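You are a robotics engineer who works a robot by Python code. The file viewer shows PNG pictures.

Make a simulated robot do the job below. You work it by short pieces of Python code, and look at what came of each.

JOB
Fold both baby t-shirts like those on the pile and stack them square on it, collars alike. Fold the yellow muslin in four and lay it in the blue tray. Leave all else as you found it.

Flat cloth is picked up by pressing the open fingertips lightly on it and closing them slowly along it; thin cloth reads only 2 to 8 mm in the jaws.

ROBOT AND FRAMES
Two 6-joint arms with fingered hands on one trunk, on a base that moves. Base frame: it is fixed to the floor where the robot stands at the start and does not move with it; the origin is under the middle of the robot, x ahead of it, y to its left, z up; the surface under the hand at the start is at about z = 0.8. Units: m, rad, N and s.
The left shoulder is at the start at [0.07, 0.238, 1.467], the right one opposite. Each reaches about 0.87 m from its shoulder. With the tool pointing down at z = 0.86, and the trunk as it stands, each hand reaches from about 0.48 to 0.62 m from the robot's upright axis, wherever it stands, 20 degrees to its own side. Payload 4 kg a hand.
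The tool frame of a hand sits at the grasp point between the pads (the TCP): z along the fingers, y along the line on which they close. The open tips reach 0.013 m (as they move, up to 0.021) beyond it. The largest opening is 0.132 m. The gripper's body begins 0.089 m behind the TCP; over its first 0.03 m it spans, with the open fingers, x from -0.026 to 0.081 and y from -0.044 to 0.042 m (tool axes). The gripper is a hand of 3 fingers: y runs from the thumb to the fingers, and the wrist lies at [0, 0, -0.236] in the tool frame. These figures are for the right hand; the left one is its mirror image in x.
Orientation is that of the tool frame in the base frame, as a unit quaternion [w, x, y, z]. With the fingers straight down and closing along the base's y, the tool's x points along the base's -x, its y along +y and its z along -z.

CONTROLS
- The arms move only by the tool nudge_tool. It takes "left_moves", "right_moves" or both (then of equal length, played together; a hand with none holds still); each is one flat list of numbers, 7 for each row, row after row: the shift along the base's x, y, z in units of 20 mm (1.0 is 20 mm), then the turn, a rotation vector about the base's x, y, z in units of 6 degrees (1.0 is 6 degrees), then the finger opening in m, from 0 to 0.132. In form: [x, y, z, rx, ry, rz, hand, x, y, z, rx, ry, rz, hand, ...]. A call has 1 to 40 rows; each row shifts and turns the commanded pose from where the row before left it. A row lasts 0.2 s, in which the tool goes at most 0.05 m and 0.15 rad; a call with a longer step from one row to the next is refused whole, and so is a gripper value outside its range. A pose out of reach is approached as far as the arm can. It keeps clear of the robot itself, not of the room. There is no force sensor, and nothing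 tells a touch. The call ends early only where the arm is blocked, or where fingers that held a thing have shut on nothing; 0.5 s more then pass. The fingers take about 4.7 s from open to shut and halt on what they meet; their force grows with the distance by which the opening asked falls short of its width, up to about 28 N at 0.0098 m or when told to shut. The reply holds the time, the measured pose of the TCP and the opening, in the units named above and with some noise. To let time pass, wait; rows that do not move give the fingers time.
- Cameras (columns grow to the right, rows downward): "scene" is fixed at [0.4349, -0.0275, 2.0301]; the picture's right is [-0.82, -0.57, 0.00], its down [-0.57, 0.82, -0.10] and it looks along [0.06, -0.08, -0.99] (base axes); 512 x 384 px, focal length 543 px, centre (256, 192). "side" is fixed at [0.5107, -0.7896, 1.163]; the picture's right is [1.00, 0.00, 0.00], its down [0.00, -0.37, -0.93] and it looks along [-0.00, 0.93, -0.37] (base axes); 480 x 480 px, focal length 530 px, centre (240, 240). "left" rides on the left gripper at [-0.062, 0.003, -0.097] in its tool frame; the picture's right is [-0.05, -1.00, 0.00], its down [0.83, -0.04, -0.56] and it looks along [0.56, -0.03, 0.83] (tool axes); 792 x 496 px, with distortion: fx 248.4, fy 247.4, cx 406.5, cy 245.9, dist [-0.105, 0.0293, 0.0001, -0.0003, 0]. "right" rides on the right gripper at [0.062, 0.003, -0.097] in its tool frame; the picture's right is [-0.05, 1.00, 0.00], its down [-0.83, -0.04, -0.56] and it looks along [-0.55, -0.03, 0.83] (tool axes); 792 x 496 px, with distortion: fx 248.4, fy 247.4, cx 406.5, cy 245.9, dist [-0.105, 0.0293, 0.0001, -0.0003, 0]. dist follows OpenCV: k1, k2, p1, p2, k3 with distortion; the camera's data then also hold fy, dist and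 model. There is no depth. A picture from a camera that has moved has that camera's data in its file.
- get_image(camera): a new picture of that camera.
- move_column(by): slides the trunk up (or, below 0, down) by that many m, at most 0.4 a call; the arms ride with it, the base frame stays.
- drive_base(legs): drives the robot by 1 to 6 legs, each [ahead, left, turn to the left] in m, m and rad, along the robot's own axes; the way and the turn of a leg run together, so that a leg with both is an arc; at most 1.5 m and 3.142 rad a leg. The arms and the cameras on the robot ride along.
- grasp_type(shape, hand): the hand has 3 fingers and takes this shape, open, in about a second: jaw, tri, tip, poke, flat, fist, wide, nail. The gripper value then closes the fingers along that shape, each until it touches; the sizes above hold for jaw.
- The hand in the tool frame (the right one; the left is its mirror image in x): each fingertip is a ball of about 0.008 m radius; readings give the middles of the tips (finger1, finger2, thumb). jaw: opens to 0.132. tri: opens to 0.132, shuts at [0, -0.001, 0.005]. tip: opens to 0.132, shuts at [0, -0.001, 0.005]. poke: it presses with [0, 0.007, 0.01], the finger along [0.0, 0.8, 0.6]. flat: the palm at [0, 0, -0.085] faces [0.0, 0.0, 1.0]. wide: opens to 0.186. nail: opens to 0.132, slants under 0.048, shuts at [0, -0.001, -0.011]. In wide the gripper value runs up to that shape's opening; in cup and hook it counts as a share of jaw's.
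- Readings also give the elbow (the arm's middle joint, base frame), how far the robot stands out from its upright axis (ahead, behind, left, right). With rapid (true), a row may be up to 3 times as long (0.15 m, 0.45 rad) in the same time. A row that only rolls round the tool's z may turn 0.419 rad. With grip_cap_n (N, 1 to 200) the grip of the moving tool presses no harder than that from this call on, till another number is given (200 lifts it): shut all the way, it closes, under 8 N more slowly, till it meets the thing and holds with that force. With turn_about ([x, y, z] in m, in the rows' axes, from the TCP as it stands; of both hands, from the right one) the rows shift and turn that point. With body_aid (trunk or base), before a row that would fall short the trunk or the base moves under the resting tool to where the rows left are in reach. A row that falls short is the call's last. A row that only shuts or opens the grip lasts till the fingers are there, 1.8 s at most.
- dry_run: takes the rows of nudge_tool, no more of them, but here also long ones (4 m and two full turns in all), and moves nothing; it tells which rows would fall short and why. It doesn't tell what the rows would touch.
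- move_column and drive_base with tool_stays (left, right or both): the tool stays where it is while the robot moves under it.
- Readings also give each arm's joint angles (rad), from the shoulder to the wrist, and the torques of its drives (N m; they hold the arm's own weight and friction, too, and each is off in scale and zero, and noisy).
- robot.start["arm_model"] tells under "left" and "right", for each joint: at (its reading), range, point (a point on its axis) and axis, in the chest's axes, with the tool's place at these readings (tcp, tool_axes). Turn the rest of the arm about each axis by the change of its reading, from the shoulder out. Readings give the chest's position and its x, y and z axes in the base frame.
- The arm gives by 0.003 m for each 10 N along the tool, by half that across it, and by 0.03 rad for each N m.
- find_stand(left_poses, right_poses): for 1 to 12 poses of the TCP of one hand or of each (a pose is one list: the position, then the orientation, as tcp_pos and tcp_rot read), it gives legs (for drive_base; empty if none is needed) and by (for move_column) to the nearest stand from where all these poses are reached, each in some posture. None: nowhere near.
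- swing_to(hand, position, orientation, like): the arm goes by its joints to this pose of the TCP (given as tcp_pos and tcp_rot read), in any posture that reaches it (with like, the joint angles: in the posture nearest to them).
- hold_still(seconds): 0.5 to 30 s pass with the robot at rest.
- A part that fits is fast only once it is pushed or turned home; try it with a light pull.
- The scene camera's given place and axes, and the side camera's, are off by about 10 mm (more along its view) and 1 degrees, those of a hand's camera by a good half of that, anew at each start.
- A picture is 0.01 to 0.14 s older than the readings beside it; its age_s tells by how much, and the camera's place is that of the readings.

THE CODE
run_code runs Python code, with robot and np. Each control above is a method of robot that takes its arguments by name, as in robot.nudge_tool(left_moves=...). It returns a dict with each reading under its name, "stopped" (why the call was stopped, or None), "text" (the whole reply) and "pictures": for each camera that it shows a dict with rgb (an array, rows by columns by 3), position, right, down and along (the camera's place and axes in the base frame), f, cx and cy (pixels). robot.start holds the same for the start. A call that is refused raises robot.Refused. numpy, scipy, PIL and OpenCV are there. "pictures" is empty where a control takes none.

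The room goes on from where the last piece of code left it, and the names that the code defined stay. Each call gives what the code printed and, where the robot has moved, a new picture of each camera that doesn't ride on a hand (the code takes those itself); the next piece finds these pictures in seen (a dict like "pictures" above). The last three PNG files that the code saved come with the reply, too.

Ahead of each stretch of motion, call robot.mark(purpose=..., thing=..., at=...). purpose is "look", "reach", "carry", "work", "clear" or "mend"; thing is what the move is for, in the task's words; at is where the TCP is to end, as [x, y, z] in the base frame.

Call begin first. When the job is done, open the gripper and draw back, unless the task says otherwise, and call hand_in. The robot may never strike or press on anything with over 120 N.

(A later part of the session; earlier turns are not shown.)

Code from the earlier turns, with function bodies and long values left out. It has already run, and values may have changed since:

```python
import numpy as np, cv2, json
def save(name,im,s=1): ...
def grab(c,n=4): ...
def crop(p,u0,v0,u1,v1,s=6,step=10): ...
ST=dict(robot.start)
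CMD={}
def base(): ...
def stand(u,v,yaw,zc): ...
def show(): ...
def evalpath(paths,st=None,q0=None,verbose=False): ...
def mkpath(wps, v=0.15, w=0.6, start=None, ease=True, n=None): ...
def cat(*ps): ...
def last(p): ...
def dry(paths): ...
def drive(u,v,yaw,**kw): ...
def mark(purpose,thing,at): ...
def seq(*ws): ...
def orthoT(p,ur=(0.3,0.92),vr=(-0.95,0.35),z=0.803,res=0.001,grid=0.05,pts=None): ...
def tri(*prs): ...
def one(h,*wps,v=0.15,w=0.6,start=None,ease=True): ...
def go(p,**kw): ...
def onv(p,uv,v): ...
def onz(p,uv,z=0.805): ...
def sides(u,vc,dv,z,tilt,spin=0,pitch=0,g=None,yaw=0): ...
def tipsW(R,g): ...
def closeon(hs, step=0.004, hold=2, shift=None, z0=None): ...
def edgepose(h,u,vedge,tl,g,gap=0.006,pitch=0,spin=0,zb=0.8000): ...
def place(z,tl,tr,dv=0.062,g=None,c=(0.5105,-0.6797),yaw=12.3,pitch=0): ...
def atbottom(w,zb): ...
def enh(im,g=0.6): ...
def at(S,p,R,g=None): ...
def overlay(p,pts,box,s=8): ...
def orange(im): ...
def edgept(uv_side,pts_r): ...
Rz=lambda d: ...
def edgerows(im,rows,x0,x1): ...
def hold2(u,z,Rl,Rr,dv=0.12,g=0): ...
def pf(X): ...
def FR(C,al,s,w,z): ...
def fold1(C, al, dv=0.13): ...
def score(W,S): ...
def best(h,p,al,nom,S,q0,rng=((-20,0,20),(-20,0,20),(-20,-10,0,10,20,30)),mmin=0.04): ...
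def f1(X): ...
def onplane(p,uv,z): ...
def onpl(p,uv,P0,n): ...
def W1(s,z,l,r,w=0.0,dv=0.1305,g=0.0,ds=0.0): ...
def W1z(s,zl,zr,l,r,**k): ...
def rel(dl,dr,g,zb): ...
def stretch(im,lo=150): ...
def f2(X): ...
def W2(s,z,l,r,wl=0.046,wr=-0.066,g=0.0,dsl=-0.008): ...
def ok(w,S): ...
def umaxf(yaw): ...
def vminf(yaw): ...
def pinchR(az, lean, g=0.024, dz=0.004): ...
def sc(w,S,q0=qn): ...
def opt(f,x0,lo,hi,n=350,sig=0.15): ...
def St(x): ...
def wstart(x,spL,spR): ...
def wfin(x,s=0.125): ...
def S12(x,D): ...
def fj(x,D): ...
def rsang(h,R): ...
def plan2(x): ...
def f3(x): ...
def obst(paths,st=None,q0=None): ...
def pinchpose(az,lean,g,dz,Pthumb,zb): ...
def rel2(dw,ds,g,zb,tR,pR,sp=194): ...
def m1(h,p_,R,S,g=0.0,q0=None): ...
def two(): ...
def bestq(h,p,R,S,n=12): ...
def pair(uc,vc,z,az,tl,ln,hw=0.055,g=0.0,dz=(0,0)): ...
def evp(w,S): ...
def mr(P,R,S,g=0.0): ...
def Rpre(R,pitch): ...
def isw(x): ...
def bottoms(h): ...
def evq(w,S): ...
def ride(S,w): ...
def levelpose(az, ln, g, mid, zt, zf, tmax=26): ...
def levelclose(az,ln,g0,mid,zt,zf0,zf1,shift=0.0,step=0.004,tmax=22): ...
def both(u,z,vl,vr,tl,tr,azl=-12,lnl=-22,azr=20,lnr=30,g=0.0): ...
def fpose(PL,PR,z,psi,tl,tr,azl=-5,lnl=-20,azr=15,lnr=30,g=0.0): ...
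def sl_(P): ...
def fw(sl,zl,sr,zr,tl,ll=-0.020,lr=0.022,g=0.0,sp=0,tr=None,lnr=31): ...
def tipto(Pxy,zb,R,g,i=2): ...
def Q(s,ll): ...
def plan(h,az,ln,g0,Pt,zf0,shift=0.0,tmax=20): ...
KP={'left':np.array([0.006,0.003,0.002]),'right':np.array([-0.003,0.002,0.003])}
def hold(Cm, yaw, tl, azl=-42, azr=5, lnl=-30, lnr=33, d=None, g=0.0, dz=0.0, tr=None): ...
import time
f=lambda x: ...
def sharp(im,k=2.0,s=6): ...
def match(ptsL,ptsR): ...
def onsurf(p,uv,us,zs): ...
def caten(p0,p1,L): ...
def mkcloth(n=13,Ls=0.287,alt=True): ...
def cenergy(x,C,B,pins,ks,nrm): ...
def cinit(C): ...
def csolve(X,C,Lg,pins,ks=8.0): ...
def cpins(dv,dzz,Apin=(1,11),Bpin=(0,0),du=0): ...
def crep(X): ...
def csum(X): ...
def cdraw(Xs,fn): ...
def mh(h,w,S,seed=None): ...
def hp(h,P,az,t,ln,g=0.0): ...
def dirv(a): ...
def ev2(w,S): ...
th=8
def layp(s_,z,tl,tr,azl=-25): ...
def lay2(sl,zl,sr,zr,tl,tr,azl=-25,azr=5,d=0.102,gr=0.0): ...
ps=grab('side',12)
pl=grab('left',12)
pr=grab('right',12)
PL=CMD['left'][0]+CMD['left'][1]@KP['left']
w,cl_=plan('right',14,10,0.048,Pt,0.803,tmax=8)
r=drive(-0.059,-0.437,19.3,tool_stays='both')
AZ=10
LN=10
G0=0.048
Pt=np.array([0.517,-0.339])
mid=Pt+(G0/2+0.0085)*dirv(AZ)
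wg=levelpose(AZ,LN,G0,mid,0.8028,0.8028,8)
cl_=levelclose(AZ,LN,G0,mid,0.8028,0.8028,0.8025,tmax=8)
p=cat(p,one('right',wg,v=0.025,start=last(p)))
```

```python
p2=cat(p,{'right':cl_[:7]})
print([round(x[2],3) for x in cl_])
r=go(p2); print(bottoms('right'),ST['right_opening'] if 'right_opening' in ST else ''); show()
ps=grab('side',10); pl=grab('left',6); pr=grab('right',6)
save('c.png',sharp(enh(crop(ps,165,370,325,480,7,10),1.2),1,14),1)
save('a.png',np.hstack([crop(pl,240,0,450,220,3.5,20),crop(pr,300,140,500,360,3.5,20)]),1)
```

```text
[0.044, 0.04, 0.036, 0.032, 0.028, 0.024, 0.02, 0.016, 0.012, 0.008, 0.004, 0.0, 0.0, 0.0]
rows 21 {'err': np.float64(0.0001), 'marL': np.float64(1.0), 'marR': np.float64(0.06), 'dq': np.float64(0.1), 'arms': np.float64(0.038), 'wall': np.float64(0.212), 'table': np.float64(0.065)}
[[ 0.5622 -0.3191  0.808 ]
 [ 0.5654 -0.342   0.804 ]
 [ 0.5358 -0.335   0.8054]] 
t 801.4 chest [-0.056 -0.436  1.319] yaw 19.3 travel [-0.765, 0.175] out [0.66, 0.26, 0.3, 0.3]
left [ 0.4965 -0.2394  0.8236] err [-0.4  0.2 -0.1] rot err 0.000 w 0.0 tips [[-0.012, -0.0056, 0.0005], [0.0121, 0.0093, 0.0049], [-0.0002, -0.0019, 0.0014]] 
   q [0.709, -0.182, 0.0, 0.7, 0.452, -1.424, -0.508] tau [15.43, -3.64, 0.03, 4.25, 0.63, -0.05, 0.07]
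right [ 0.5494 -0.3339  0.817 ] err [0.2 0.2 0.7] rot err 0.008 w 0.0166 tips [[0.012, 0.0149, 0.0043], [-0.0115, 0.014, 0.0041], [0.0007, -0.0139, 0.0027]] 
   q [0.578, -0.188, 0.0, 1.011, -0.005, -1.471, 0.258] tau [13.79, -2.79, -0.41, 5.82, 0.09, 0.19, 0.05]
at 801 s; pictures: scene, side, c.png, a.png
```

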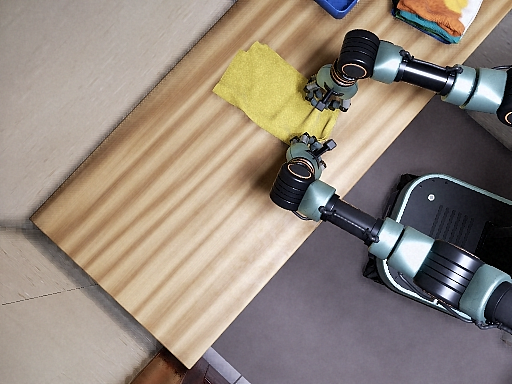

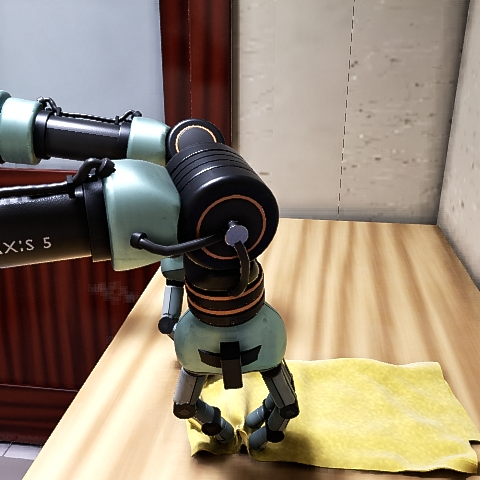

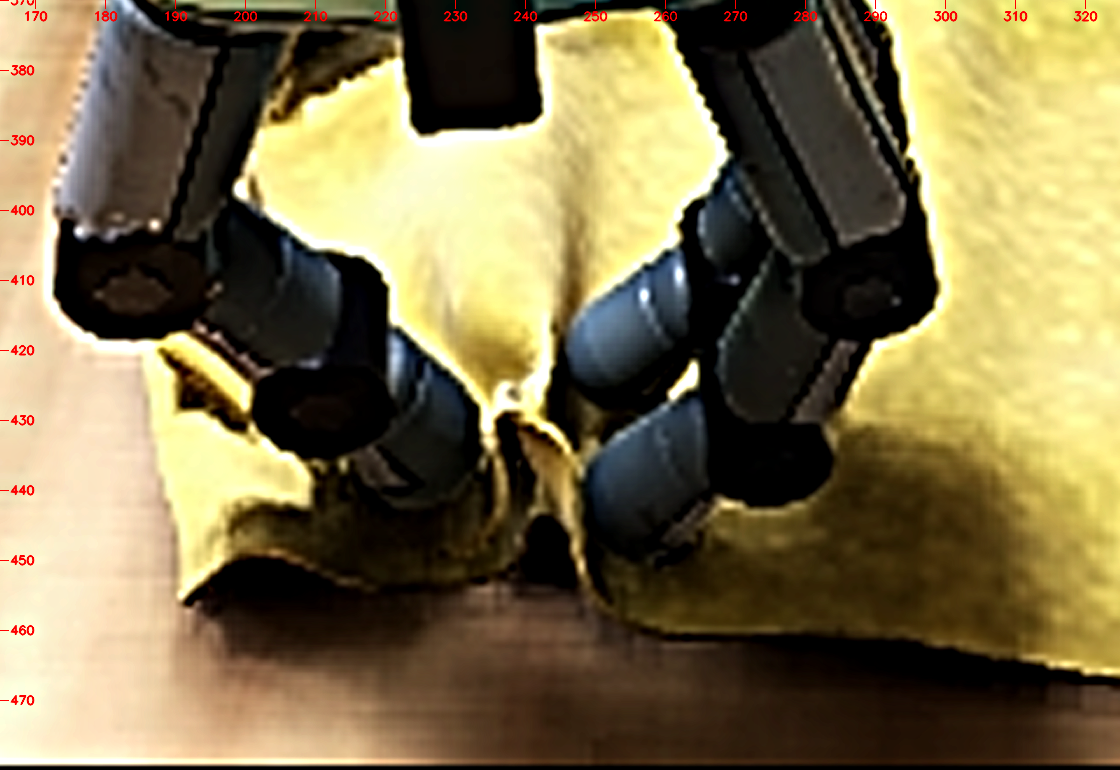

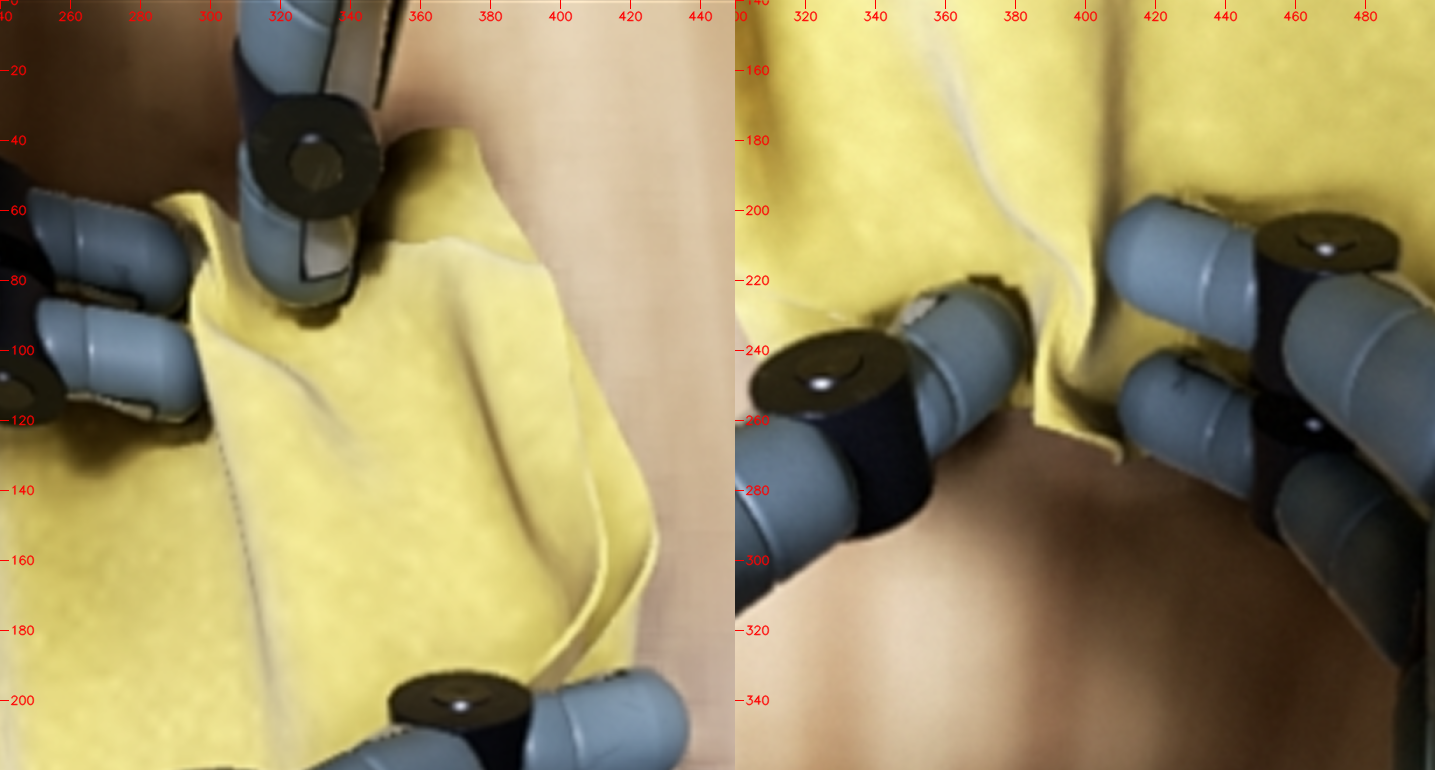

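```python
pc=grab('scene',10)
save('b.png',sharp(orthoT(pc,(0.44,0.84),(-0.45,-0.05),0.805,0.0005,0.02),1,8),1)
save('a.png',sharp(enh(crop(ps,215,410,275,470,14,5),0.9),1,20),1)
save('c.png',sharp(crop(ps,260,400,480,480,5,20),1,20),1)
print('B tip',onz(ps,(191,456),0.803),onz(pl,(375,37),0.803))
```

```text
B tip [ 0.5089 -0.3577  0.803 ] [ 0.509  -0.3563  0.803 ]
at 801 s; pictures: b.png, a.png, c.png
```

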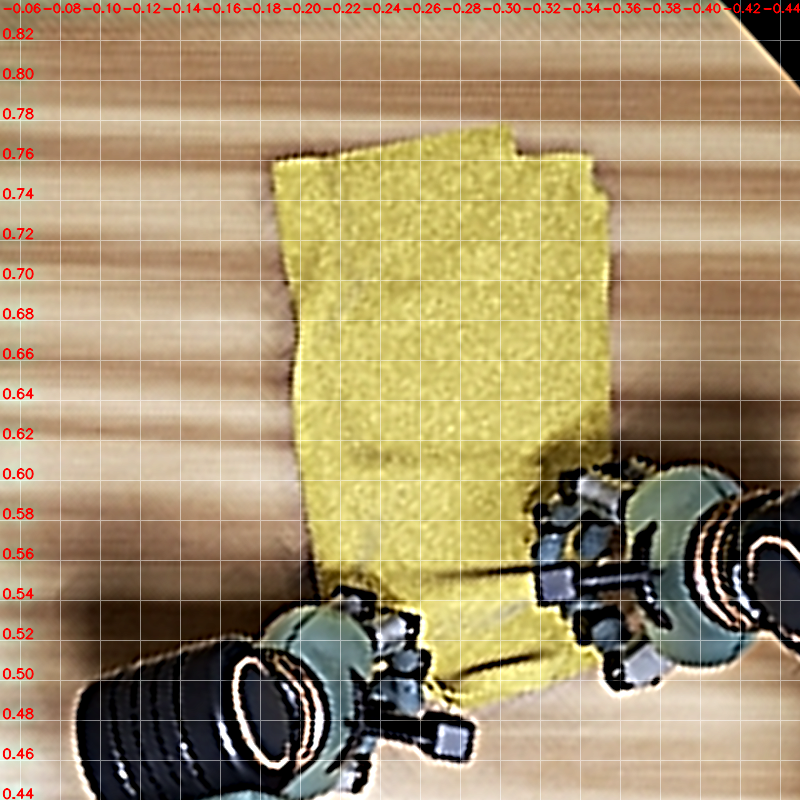

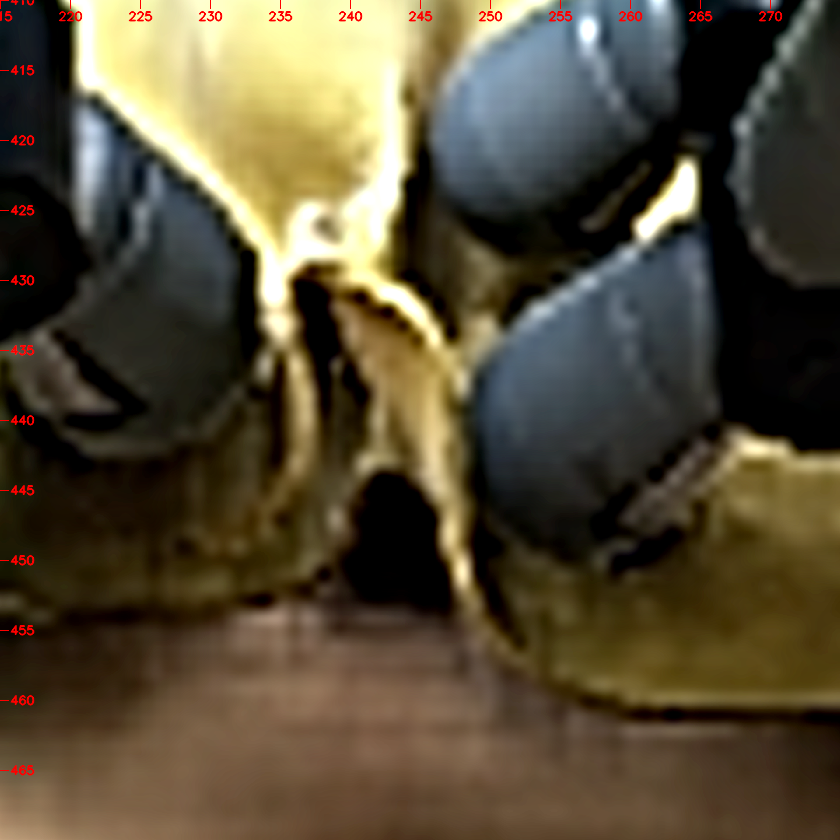

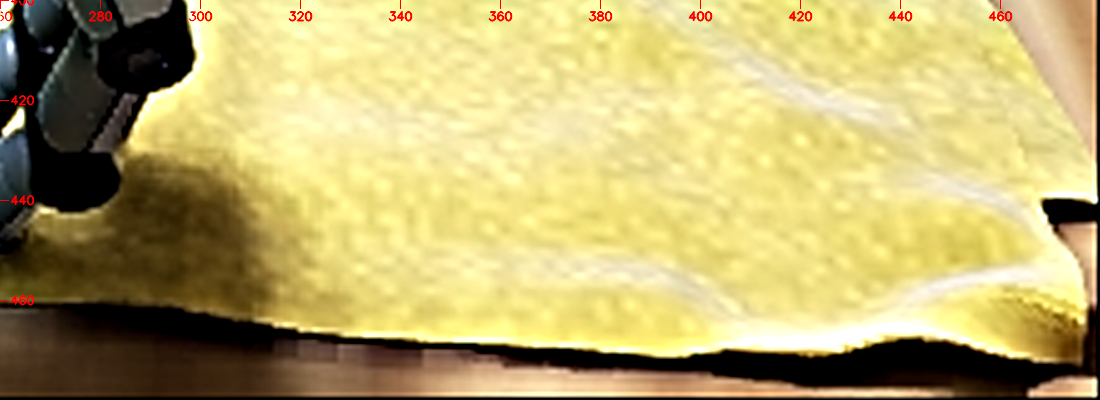

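```python
L=[]
for g,zt in ((0.017,0.8050),(0.013,0.8058),(0.009,0.8060),(0.005,0.8060),(0.0,0.8060)):
    L.append(levelpose(AZ,LN,g,mid+dirv(AZ)*(0.02-max(g,0.005))/2,zt,0.8026,8))
for x in L: print(round(x[2],3),np.round(x[0]+tipsW(x[1],x[2])-[0,0,0.008],4).tolist())
p={'right':L+[L[-1]]*2}
r=go(p); print(bottoms('right')); show()
ps=grab('side',10); pl=grab('left',6); pr=grab('right',6)
save('c.png',sharp(enh(crop(ps,185,400,305,475,9,10),0.9),1,14),1)
save('a.png',np.hstack([crop(pl,240,0,450,220,3.5,20),crop(pr,300,140,500,360,3.5,20)]),1)
```

```text
0.017 [[0.5652, -0.3185, 0.8068], [0.5693, -0.3418, 0.8027], [0.5337, -0.3361, 0.805]]
0.013 [[0.5652, -0.3184, 0.8068], [0.5693, -0.3417, 0.8026], [0.5377, -0.3354, 0.8058]]
0.009 [[0.5651, -0.3184, 0.8069], [0.5693, -0.3417, 0.8027], [0.5416, -0.3348, 0.806]]
0.005 [[0.5651, -0.3184, 0.8068], [0.5693, -0.3417, 0.8026], [0.5456, -0.3341, 0.806]]
0.0 [[0.5627, -0.3188, 0.8068], [0.5668, -0.3421, 0.8026], [0.5481, -0.3336, 0.806]]
rows 7 {'err': np.float64(0.0001), 'marL': np.float64(1.0), 'marR': np.float64(0.09), 'dq': np.float64(0.07), 'arms': np.float64(0.044), 'wall': np.float64(0.212), 'table': np.float64(0.064)}
[[ 0.5635 -0.3191  0.8087]
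 [ 0.5674 -0.3434  0.8043]
 [ 0.5507 -0.3334  0.8077]]
t 803.0 chest [-0.056 -0.436  1.319] yaw 19.3 travel [-0.765, 0.175] out [0.67, 0.26, 0.3, 0.3]
left [ 0.4966 -0.2395  0.8236] err [-0.3  0.1 -0.1] rot err 0.000 w 0.0 tips [[-0.012, -0.0056, 0.0005], [0.0121, 0.0093, 0.0049], [-0.0002, -0.0019, 0.0014]] 
   q [0.707, -0.182, 0.0, 0.703, 0.452, -1.426, -0.508] tau [15.43, -3.87, -0.13, 4.37, 0.54, -0.07, 0.03]
right [ 0.5576 -0.3329  0.8176] err [ 0.5 -0.2 -0.2] rot err 0.006 w 0.0097 tips [[0.0122, 0.0083, 0.0029], [-0.0128, 0.0079, 0.003], [0.0003, -0.0068, 0.0021]] 
   q [0.712, -0.164, 0.0, 0.798, 0.047, -1.477, 0.262] tau [15.37, -2.81, -0.06, 6.28, 0.04, 0.03, 0.09]
at 803 s; pictures: scene, side, c.png, a.png
```

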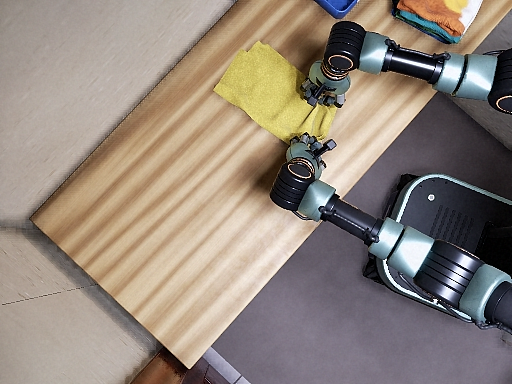

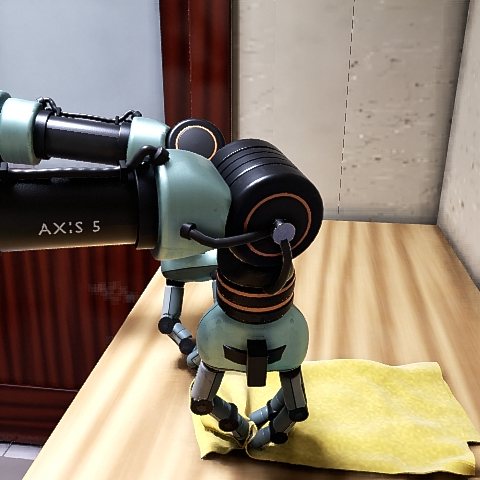

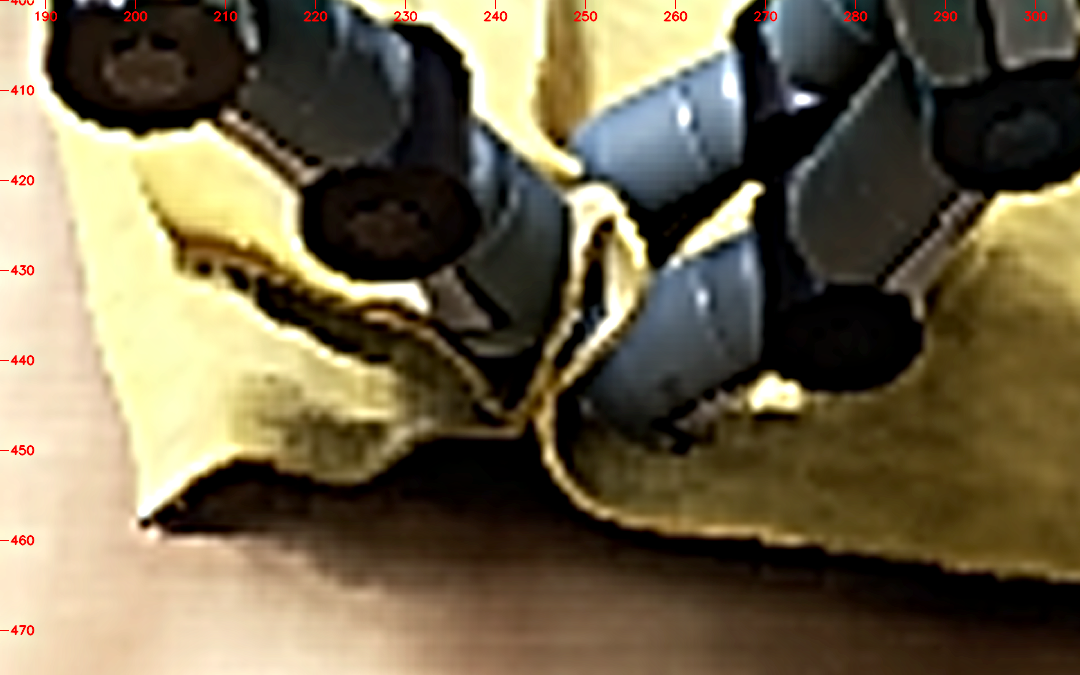

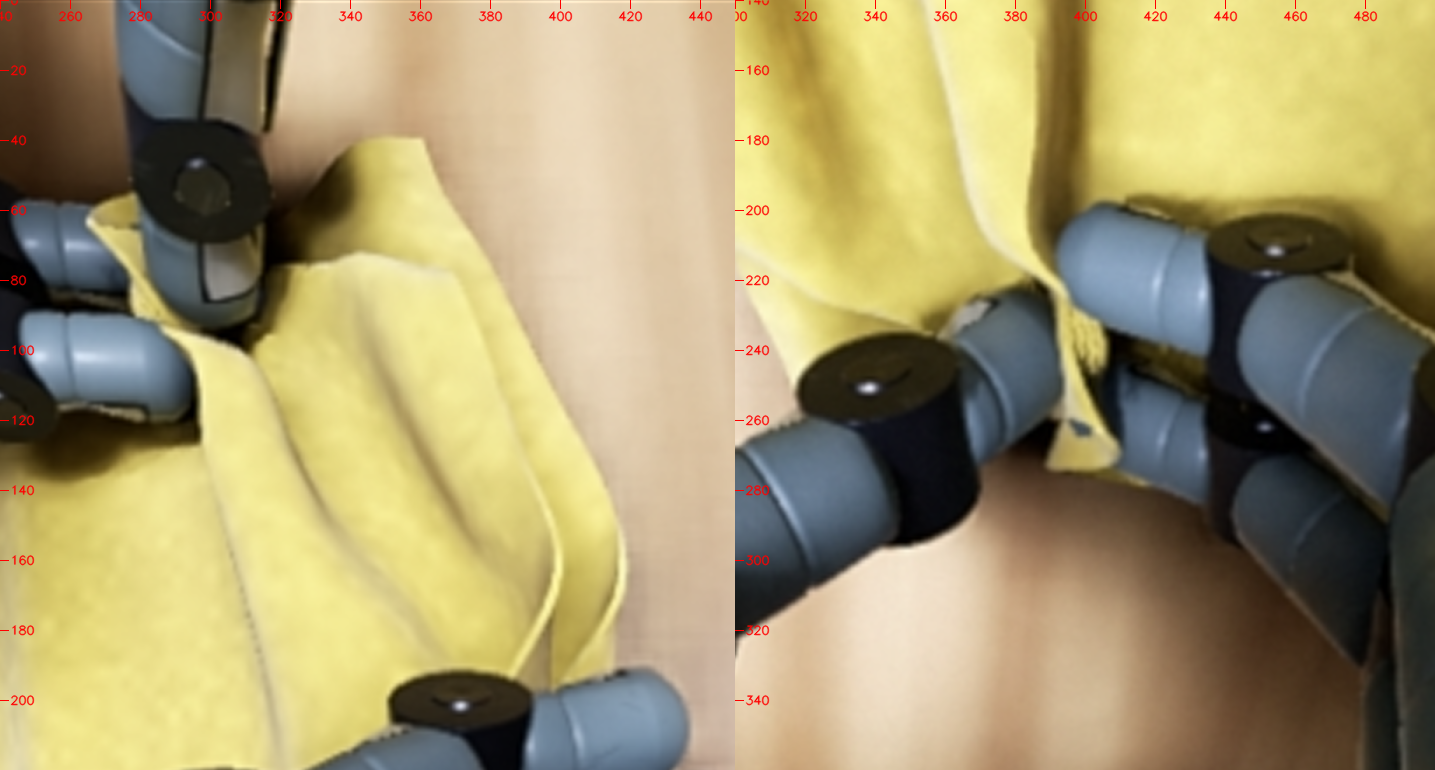

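```python
KP['right']=np.array([0.0,0.001,0.003])
pins={h:CMD[h][0]+CMD[h][1]@KP[h] for h in CMD}; print(pins,np.linalg.norm(pins['left']-pins['right']))
ax=dirv(6); rt=dirv(-84)
dd=pins['right']-pins['left']; print('along',dd[:2]@ax,'across',dd[:2]@rt)
def hold3(PLn,yaw,phi,tl,tr,azl=-25,azr=4,lnl=-30,lnr=25,dy=0.101,ds=0.052,gl=0.0,gr=0.0):
    # PLn: left pinch; phi: slope of the strip leaving the pinches (0 forward, 90 down, 180 back)
    a_=np.r_[dirv(yaw),0]; r3=np.r_[dirv(yaw-90),0]; t_=np.cos(np.radians(phi))*a_-np.sin(np.radians(phi))*np.array([0,0,1.])
    return {'left':hp('left',PLn,yaw+azl,tl,lnl,gl),'right':hp('right',np.array(PLn)+dy*r3+ds*t_,yaw+azr,tr,lnr,gr)}
ws=seq(hold3(pins['left']+[0.008,0.001,0.04],6,25,19,4,azl=-23,lnr=14,dy=0.097,ds=0.047),hold3(pins['left']+[0.035,0.004,0.105],6,55,24,8,azl=-23,lnr=20,dy=0.099,ds=0.05))
p=mkpath(ws,v=0.05)
print(evalpath(p)[0]); print(dry(p))
mark('carry','yellow muslin',(0.55,-0.28,0.90))
r=go(p); show()
ps=grab('side',10); pl=grab('left',6); pr=grab('right',6)
save('c.png',sharp(enh(crop(ps,160,280,480,480,3.6,20),0.9),1,14),1)
save('a.png',np.vstack([pl['rgb'],pr['rgb']]),1.3)
```

```text
{'left': array([ 0.50160057, -0.23605965,  0.81977156]), 'right': array([ 0.55793951, -0.33204109,  0.81481279])} 0.11140513473871906
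along 0.04599751806989903 across 0.10134467403713761
{'err': np.float64(0.0002), 'marL': np.float64(0.08), 'marR': np.float64(0.1), 'dq': np.float64(0.06), 'arms': np.float64(0.049), 'wall': np.float64(0.212), 'table': np.float64(0.067)}
every row is in reach
left fingertips at the last pose, as now bent (base frame): [[0.491, -0.304, 0.933], [0.513, -0.291, 0.922], [0.498, -0.296, 0.927]]
right fingertips at the last pose, as now bent (base frame): [[0.539, -0.381, 0.889], [0.541, -0.403, 0.881], [0.525, -0.393, 0.885]]
rows 13 {'err': np.float64(0.0002), 'marL': np.float64(0.08), 'marR': np.float64(0.1), 'dq': np.float64(0.06), 'arms': np.float64(0.049), 'wall': np.float64(0.212), 'table': np.float64(0.067)}
t 806.1 chest [-0.056 -0.436  1.319] yaw 19.3 travel [-0.765, 0.175] out [0.68, 0.26, 0.3, 0.3]
left [ 0.5318 -0.2354  0.9291] err [0.  0.3 0.8] rot err 0.003 w 0.0 tips [[-0.012, -0.0056, 0.0005], [0.0121, 0.0093, 0.0049], [-0.0002, -0.0019, 0.0014]] 
   q [0.696, -0.194, 0.0, 1.026, 0.494, -1.58, -0.365] tau [14.9, -3.9, 0.12, 4.51, 0.65, 0.05, -0.01]
right [ 0.5741 -0.329   0.8864] err [-0.1 -0.3 -0.1] rot err 0.005 w 0.0097 tips [[0.0122, 0.0083, 0.0029], [-0.0128, 0.0079, 0.003], [-0.0001, -0.0062, 0.0013]] 
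   q [0.585, -0.124, 0.0, 1.197, 0.202, -1.56, 0.26] tau [15.44, -2.29, -0.2, 6.01, 0.26, 0.22, 0.06]
at 806 s; pictures: scene, side, c.png, a.png
```

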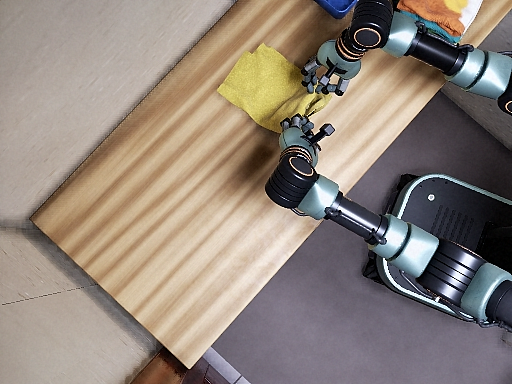

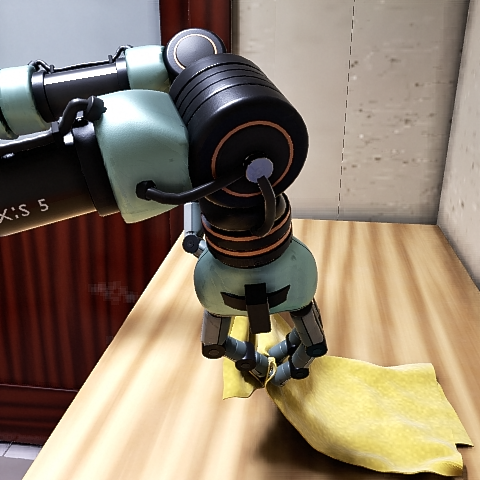

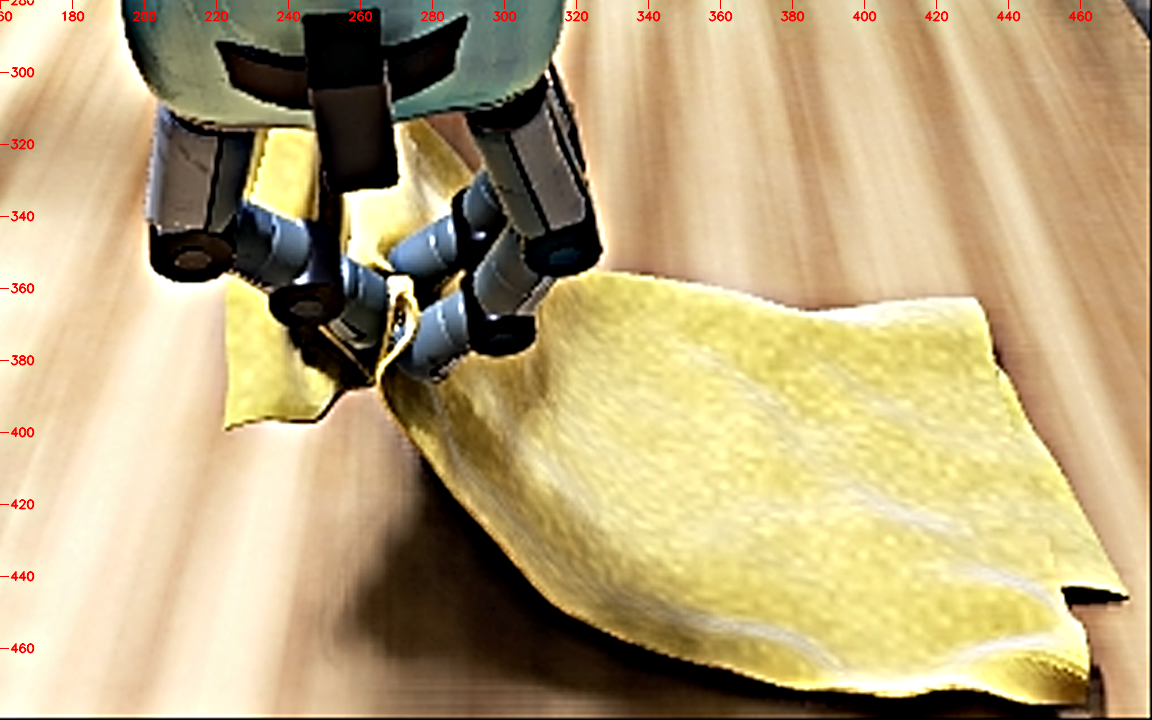

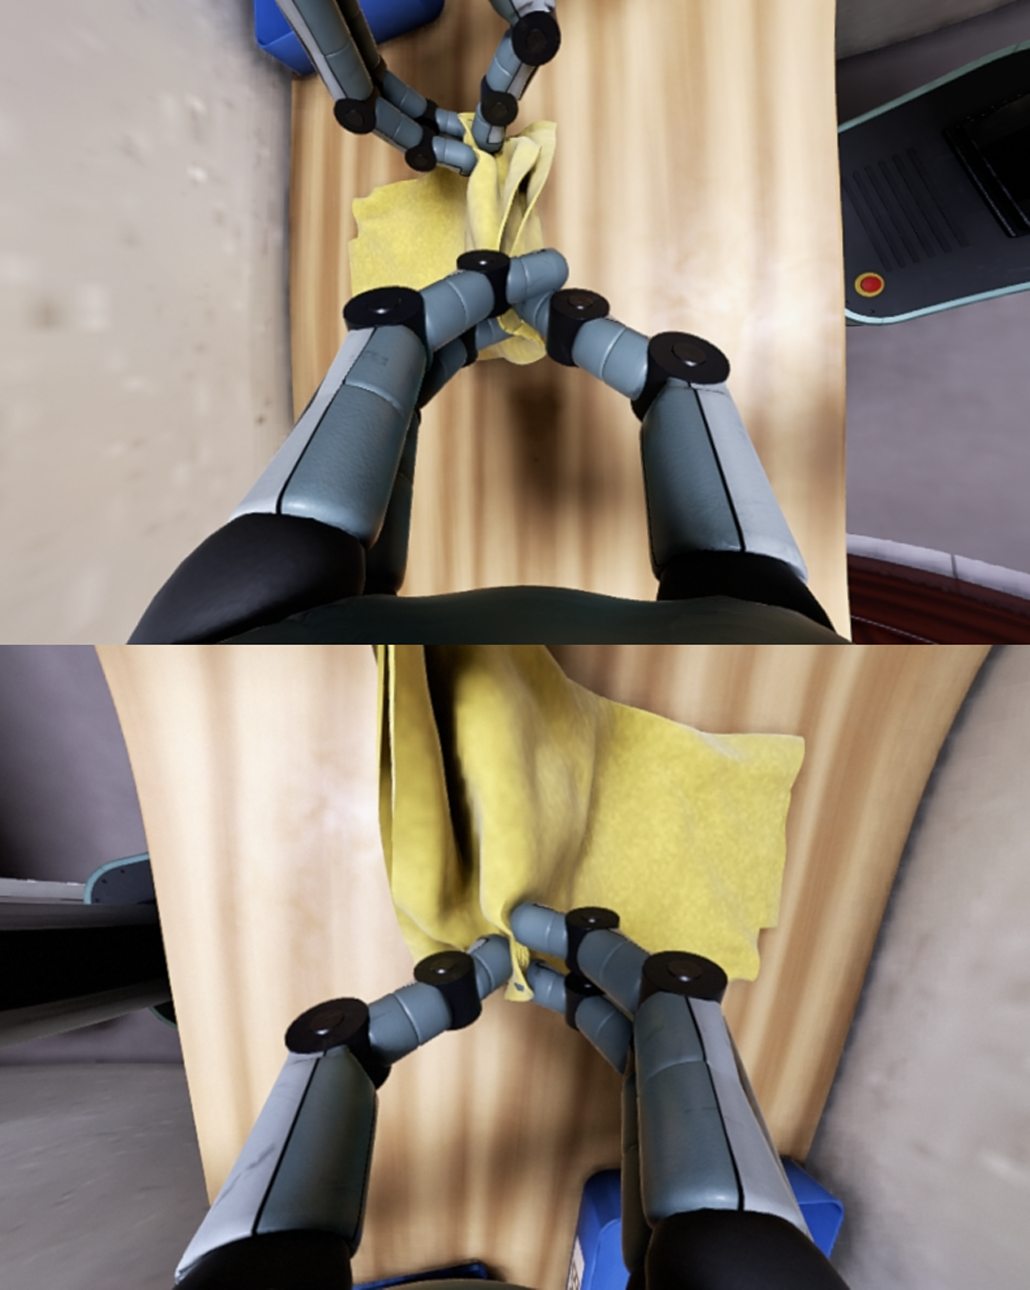

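```python
S=base(); PLh=np.r_[S[0][:2]+0.632*dirv(19.3)+0.017*dirv(109.3),1.158]
ws=seq(hold3([0.555,-0.222,1.03],11,80,34,18,azl=-25,lnr=26,dy=0.100,ds=0.053),hold3(PLh,19.3,90,44,27,azl=-28,lnr=30,dy=0.100,ds=0.055))
p=mkpath(ws,v=0.09)
print(PLh,evalpath(p)[0]); print(dry(p))
mark('carry','yellow muslin',tuple(PLh))
r=go(p); show()
time.sleep(2.5)
ps=grab('side',2); pl=grab('left',2); pr=grab('right',2)
save('c.png',ps['rgb'],2)
save('a.png',np.vstack([pl['rgb'],pr['rgb']]),1.3)
```

```text
[ 0.53521126 -0.21134946  1.158     ] {'err': np.float64(0.0001), 'marL': np.float64(0.03), 'marR': np.float64(0.13), 'dq': np.float64(0.05), 'arms': np.float64(0.052), 'wall': np.float64(0.212), 'table': np.float64(0.141)}
every row is in reach
left fingertips at the last pose, as now bent (base frame): [[0.495, -0.287, 1.164], [0.514, -0.268, 1.157], [0.5, -0.277, 1.159]]
right fingertips at the last pose, as now bent (base frame): [[0.532, -0.36, 1.112], [0.538, -0.38, 1.1], [0.522, -0.371, 1.102]]
rows 15 {'err': np.float64(0.0001), 'marL': np.float64(0.03), 'marR': np.float64(0.13), 'dq': np.float64(0.05), 'arms': np.float64(0.052), 'wall': np.float64(0.212), 'table': np.float64(0.141)}
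t 809.6 chest [-0.056 -0.436  1.319] yaw 19.3 travel [-0.765, 0.175] out [0.67, 0.26, 0.3, 0.3]
left [ 0.5302 -0.2156  1.1603] err [-0.7  0.7 -0.1] rot err 0.008 w 0.0 tips [[-0.012, -0.0056, 0.0005], [0.0121, 0.0093, 0.0049], [-0.0002, -0.0019, 0.0014]] 
   q [0.679, -0.237, 0.0, 1.73, 0.475, -1.763, 0.066] tau [13.77, -4.24, 0.35, 3.48, 0.52, 0.47, -0.03]
right [ 0.5665 -0.3074  1.1047] err [-0.2  0.3 -0.2] rot err 0.002 w 0.0095 tips [[0.0122, 0.0083, 0.0029], [-0.0128, 0.0079, 0.003], [-0.0003, -0.0062, 0.0001]] 
   q [0.654, -0.136, 0.0, 1.709, 0.374, -1.831, 0.309] tau [15.32, -1.66, -0.22, 5.59, 0.37, 0.55, 0.03]
at 811 s; pictures: scene, side, c.png, a.png
```

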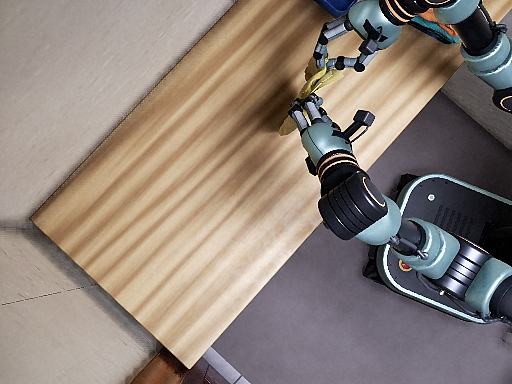

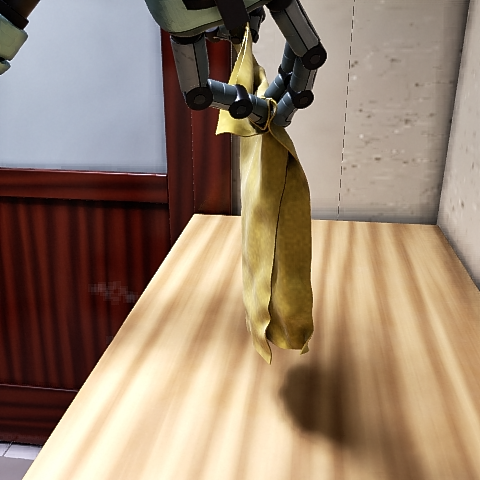

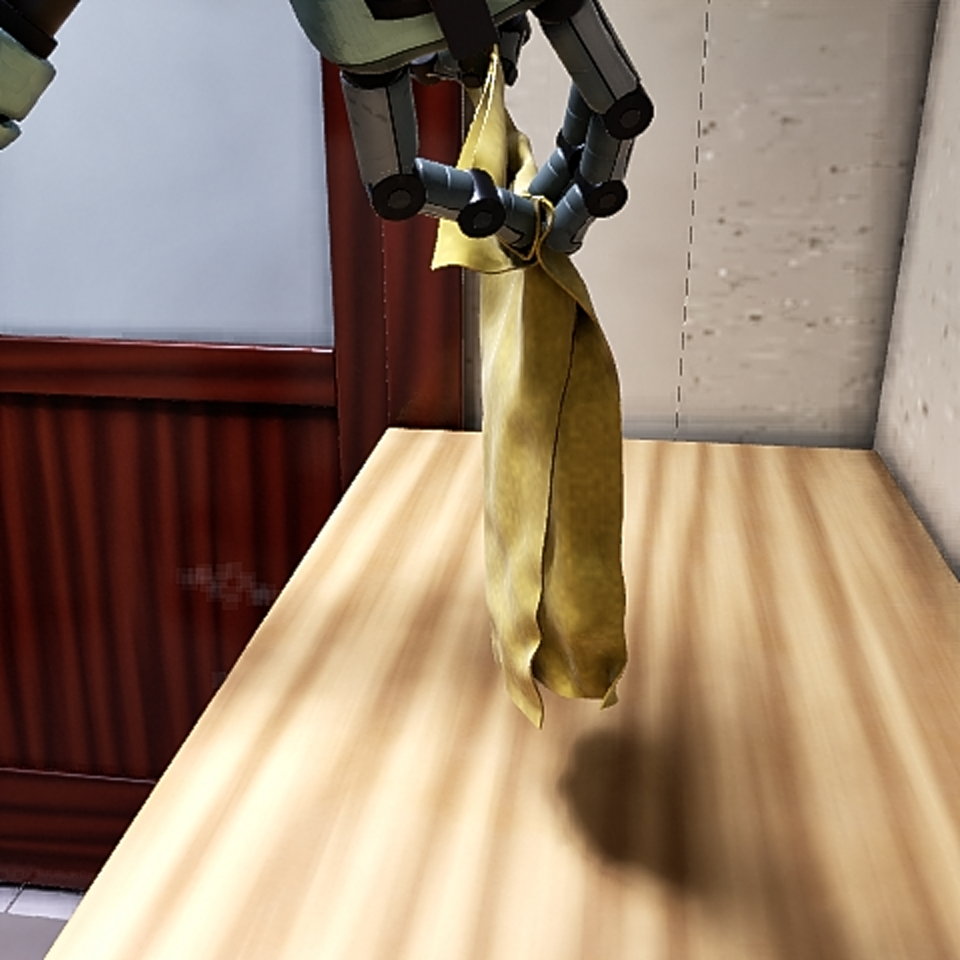

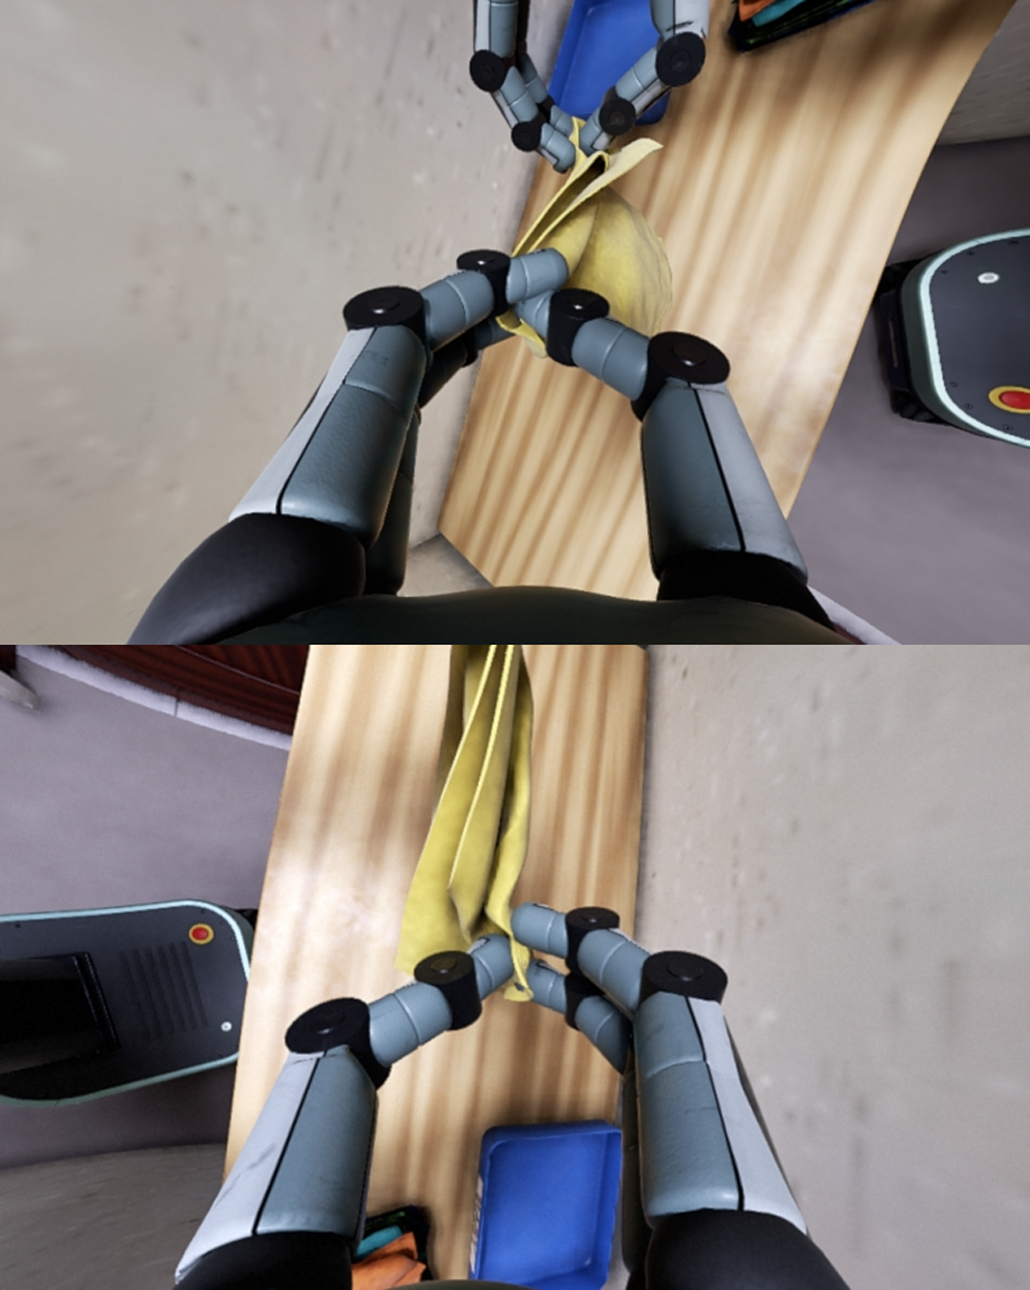

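```python
print('B',onv(ps,(270,364),-0.325),'A',onv(ps,(302,354),-0.325))
mark('carry','yellow muslin',(0.595,-0.61,1.07))
r=drive(0.012,-0.572,0); print(r['stopped']); show()
pins={h:CMD[h][0]+CMD[h][1]@KP[h] for h in CMD}; print(pins)
ws=seq(hold3([0.612,-0.558,1.150],0,90,43,27,azl=-32,lnr=31,dy=0.100,ds=0.055),hold3([0.596,-0.560,1.132],0,90,40,26,azl=-36,lnr=32,dy=0.100,ds=0.055),hold3([0.594,-0.560,1.096],0,90,36,23,azl=-40,lnr=32,dy=0.100,ds=0.055))
p=mkpath(ws,v=0.04)
print(evalpath(p)[0],obst(p)); print(dry(p))
time.sleep(2)
pl=grab('left',2); pr=grab('right',2)
save('a.png',np.vstack([pl['rgb'],pr['rgb']]),1.3)
```

```text
B [ 0.5761 -0.325   0.885 ] A [ 0.6038 -0.325   0.8978]
None
t 813.4 chest [ 0.015 -0.573  1.319] yaw 0.3 travel [-0.765, 0.175] out [0.67, 0.25, 0.3, 0.3]
left [ 0.6407 -0.5555  1.1612] err [0. 0. 0.] rot err 0.000 w 0.0 tips [[-0.012, -0.0056, 0.0005], [0.0121, 0.0093, 0.0049], [-0.0002, -0.0019, 0.0014]] 
   q [0.679, -0.239, 0.0, 1.733, 0.471, -1.763, 0.07] tau [13.88, -4.1, -0.3, 3.81, 0.4, 0.33, 0.04]
right [ 0.6454 -0.6545  1.1051] err [0. 0. 0.] rot err 0.000 w 0.009 tips [[0.0122, 0.0083, 0.0029], [-0.0128, 0.0079, 0.003], [-0.0002, -0.0063, 0.001]] 
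   q [0.654, -0.134, 0.0, 1.709, 0.375, -1.829, 0.309] tau [14.25, -2.4, -0.11, 5.59, 0.32, 0.35, 0.04]
{'left': array([ 0.6464357 , -0.55227446,  1.15875596]), 'right': array([ 0.6475905 , -0.6532588 ,  1.10318746])}
{'err': np.float64(0.0002), 'marL': np.float64(0.0), 'marR': np.float64(0.1), 'dq': np.float64(0.04), 'arms': np.float64(0.071), 'wall': np.float64(0.04), 'table': np.float64(0.186)} {'pile': 0.127, 'tray': 0.182}
every row is in reach
left fingertips at the last pose, as now bent (base frame): [[0.507, -0.631, 1.102], [0.533, -0.626, 1.094], [0.517, -0.626, 1.097]]
right fingertips at the last pose, as now bent (base frame): [[0.52, -0.716, 1.05], [0.519, -0.736, 1.037], [0.506, -0.723, 1.04]]
at 816 s; pictures: scene, side, a.png
```

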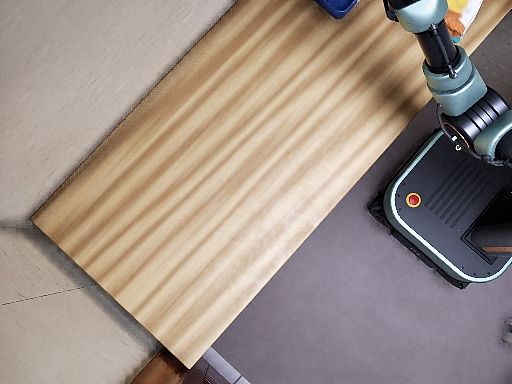

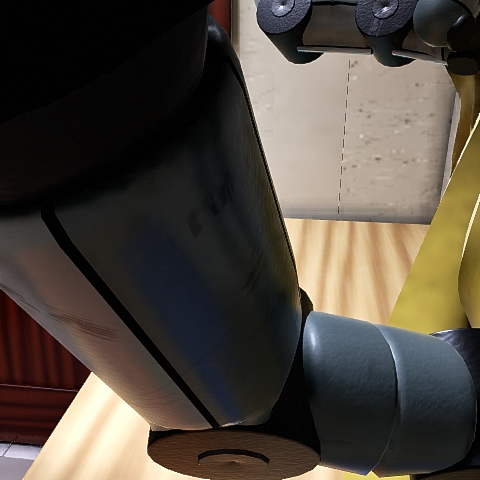

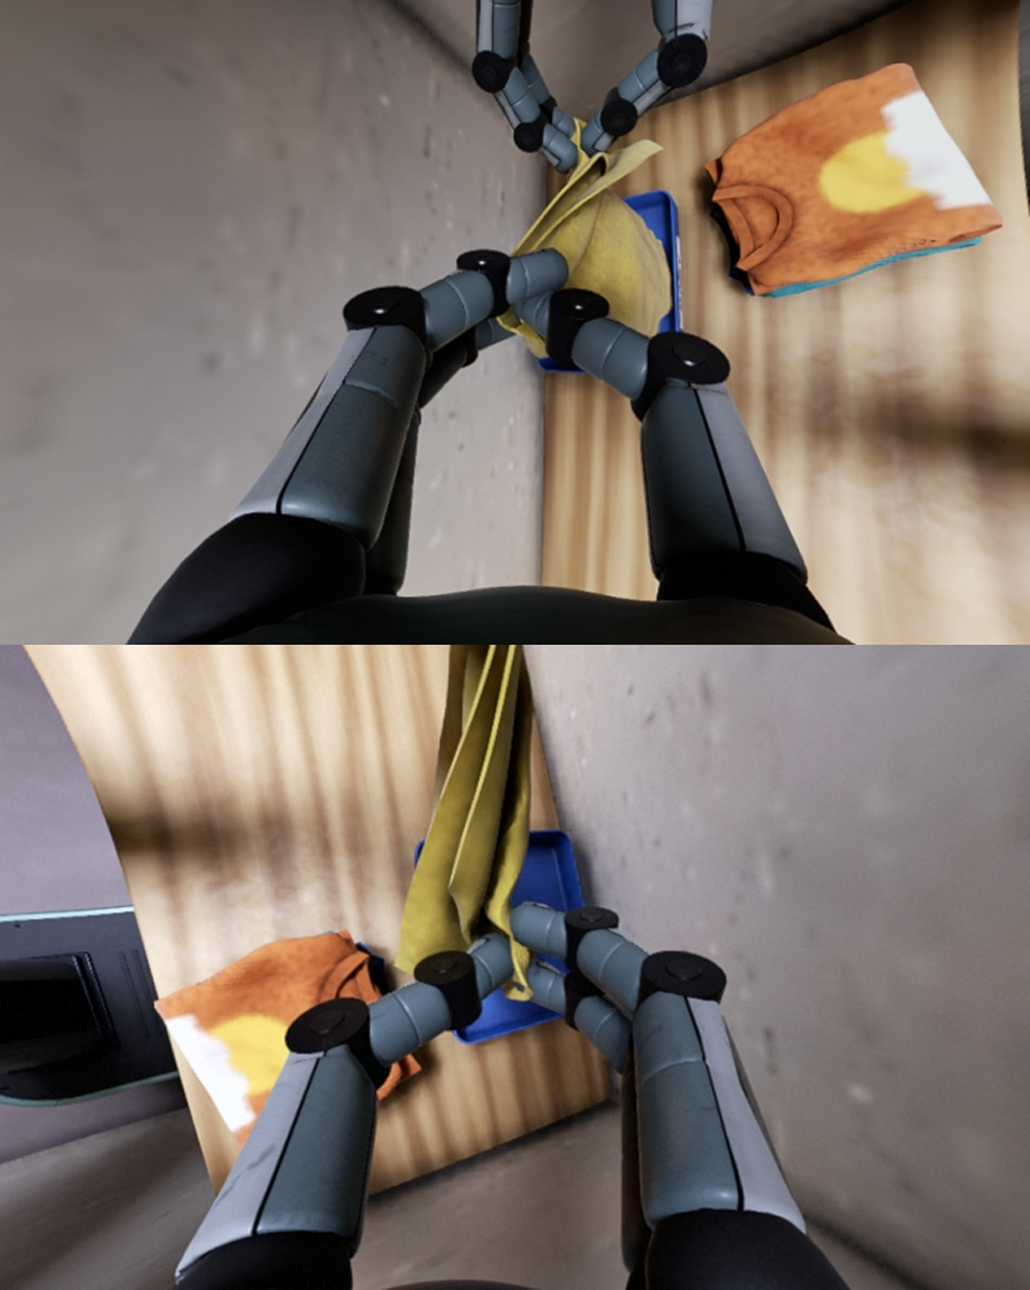

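```python
pl=grab('left',8); pc=grab('scene',6)
save('a.png',sharp(crop(pl,440,130,560,290,6,10),1.5,12),1)
save('b.png',crop(pc,300,0,400,60,8,20),1)
print([f(onz(pl,uv,0.88)) for uv in [(484,159),(497,172),(508,186),(515,215),(516,238),(506,256)]])
```

```text
[(0.69, -0.719), (0.671, -0.693), (0.656, -0.667), (0.648, -0.621), (0.647, -0.587), (0.662, -0.562)]
at 816 s; pictures: a.png, b.png
```

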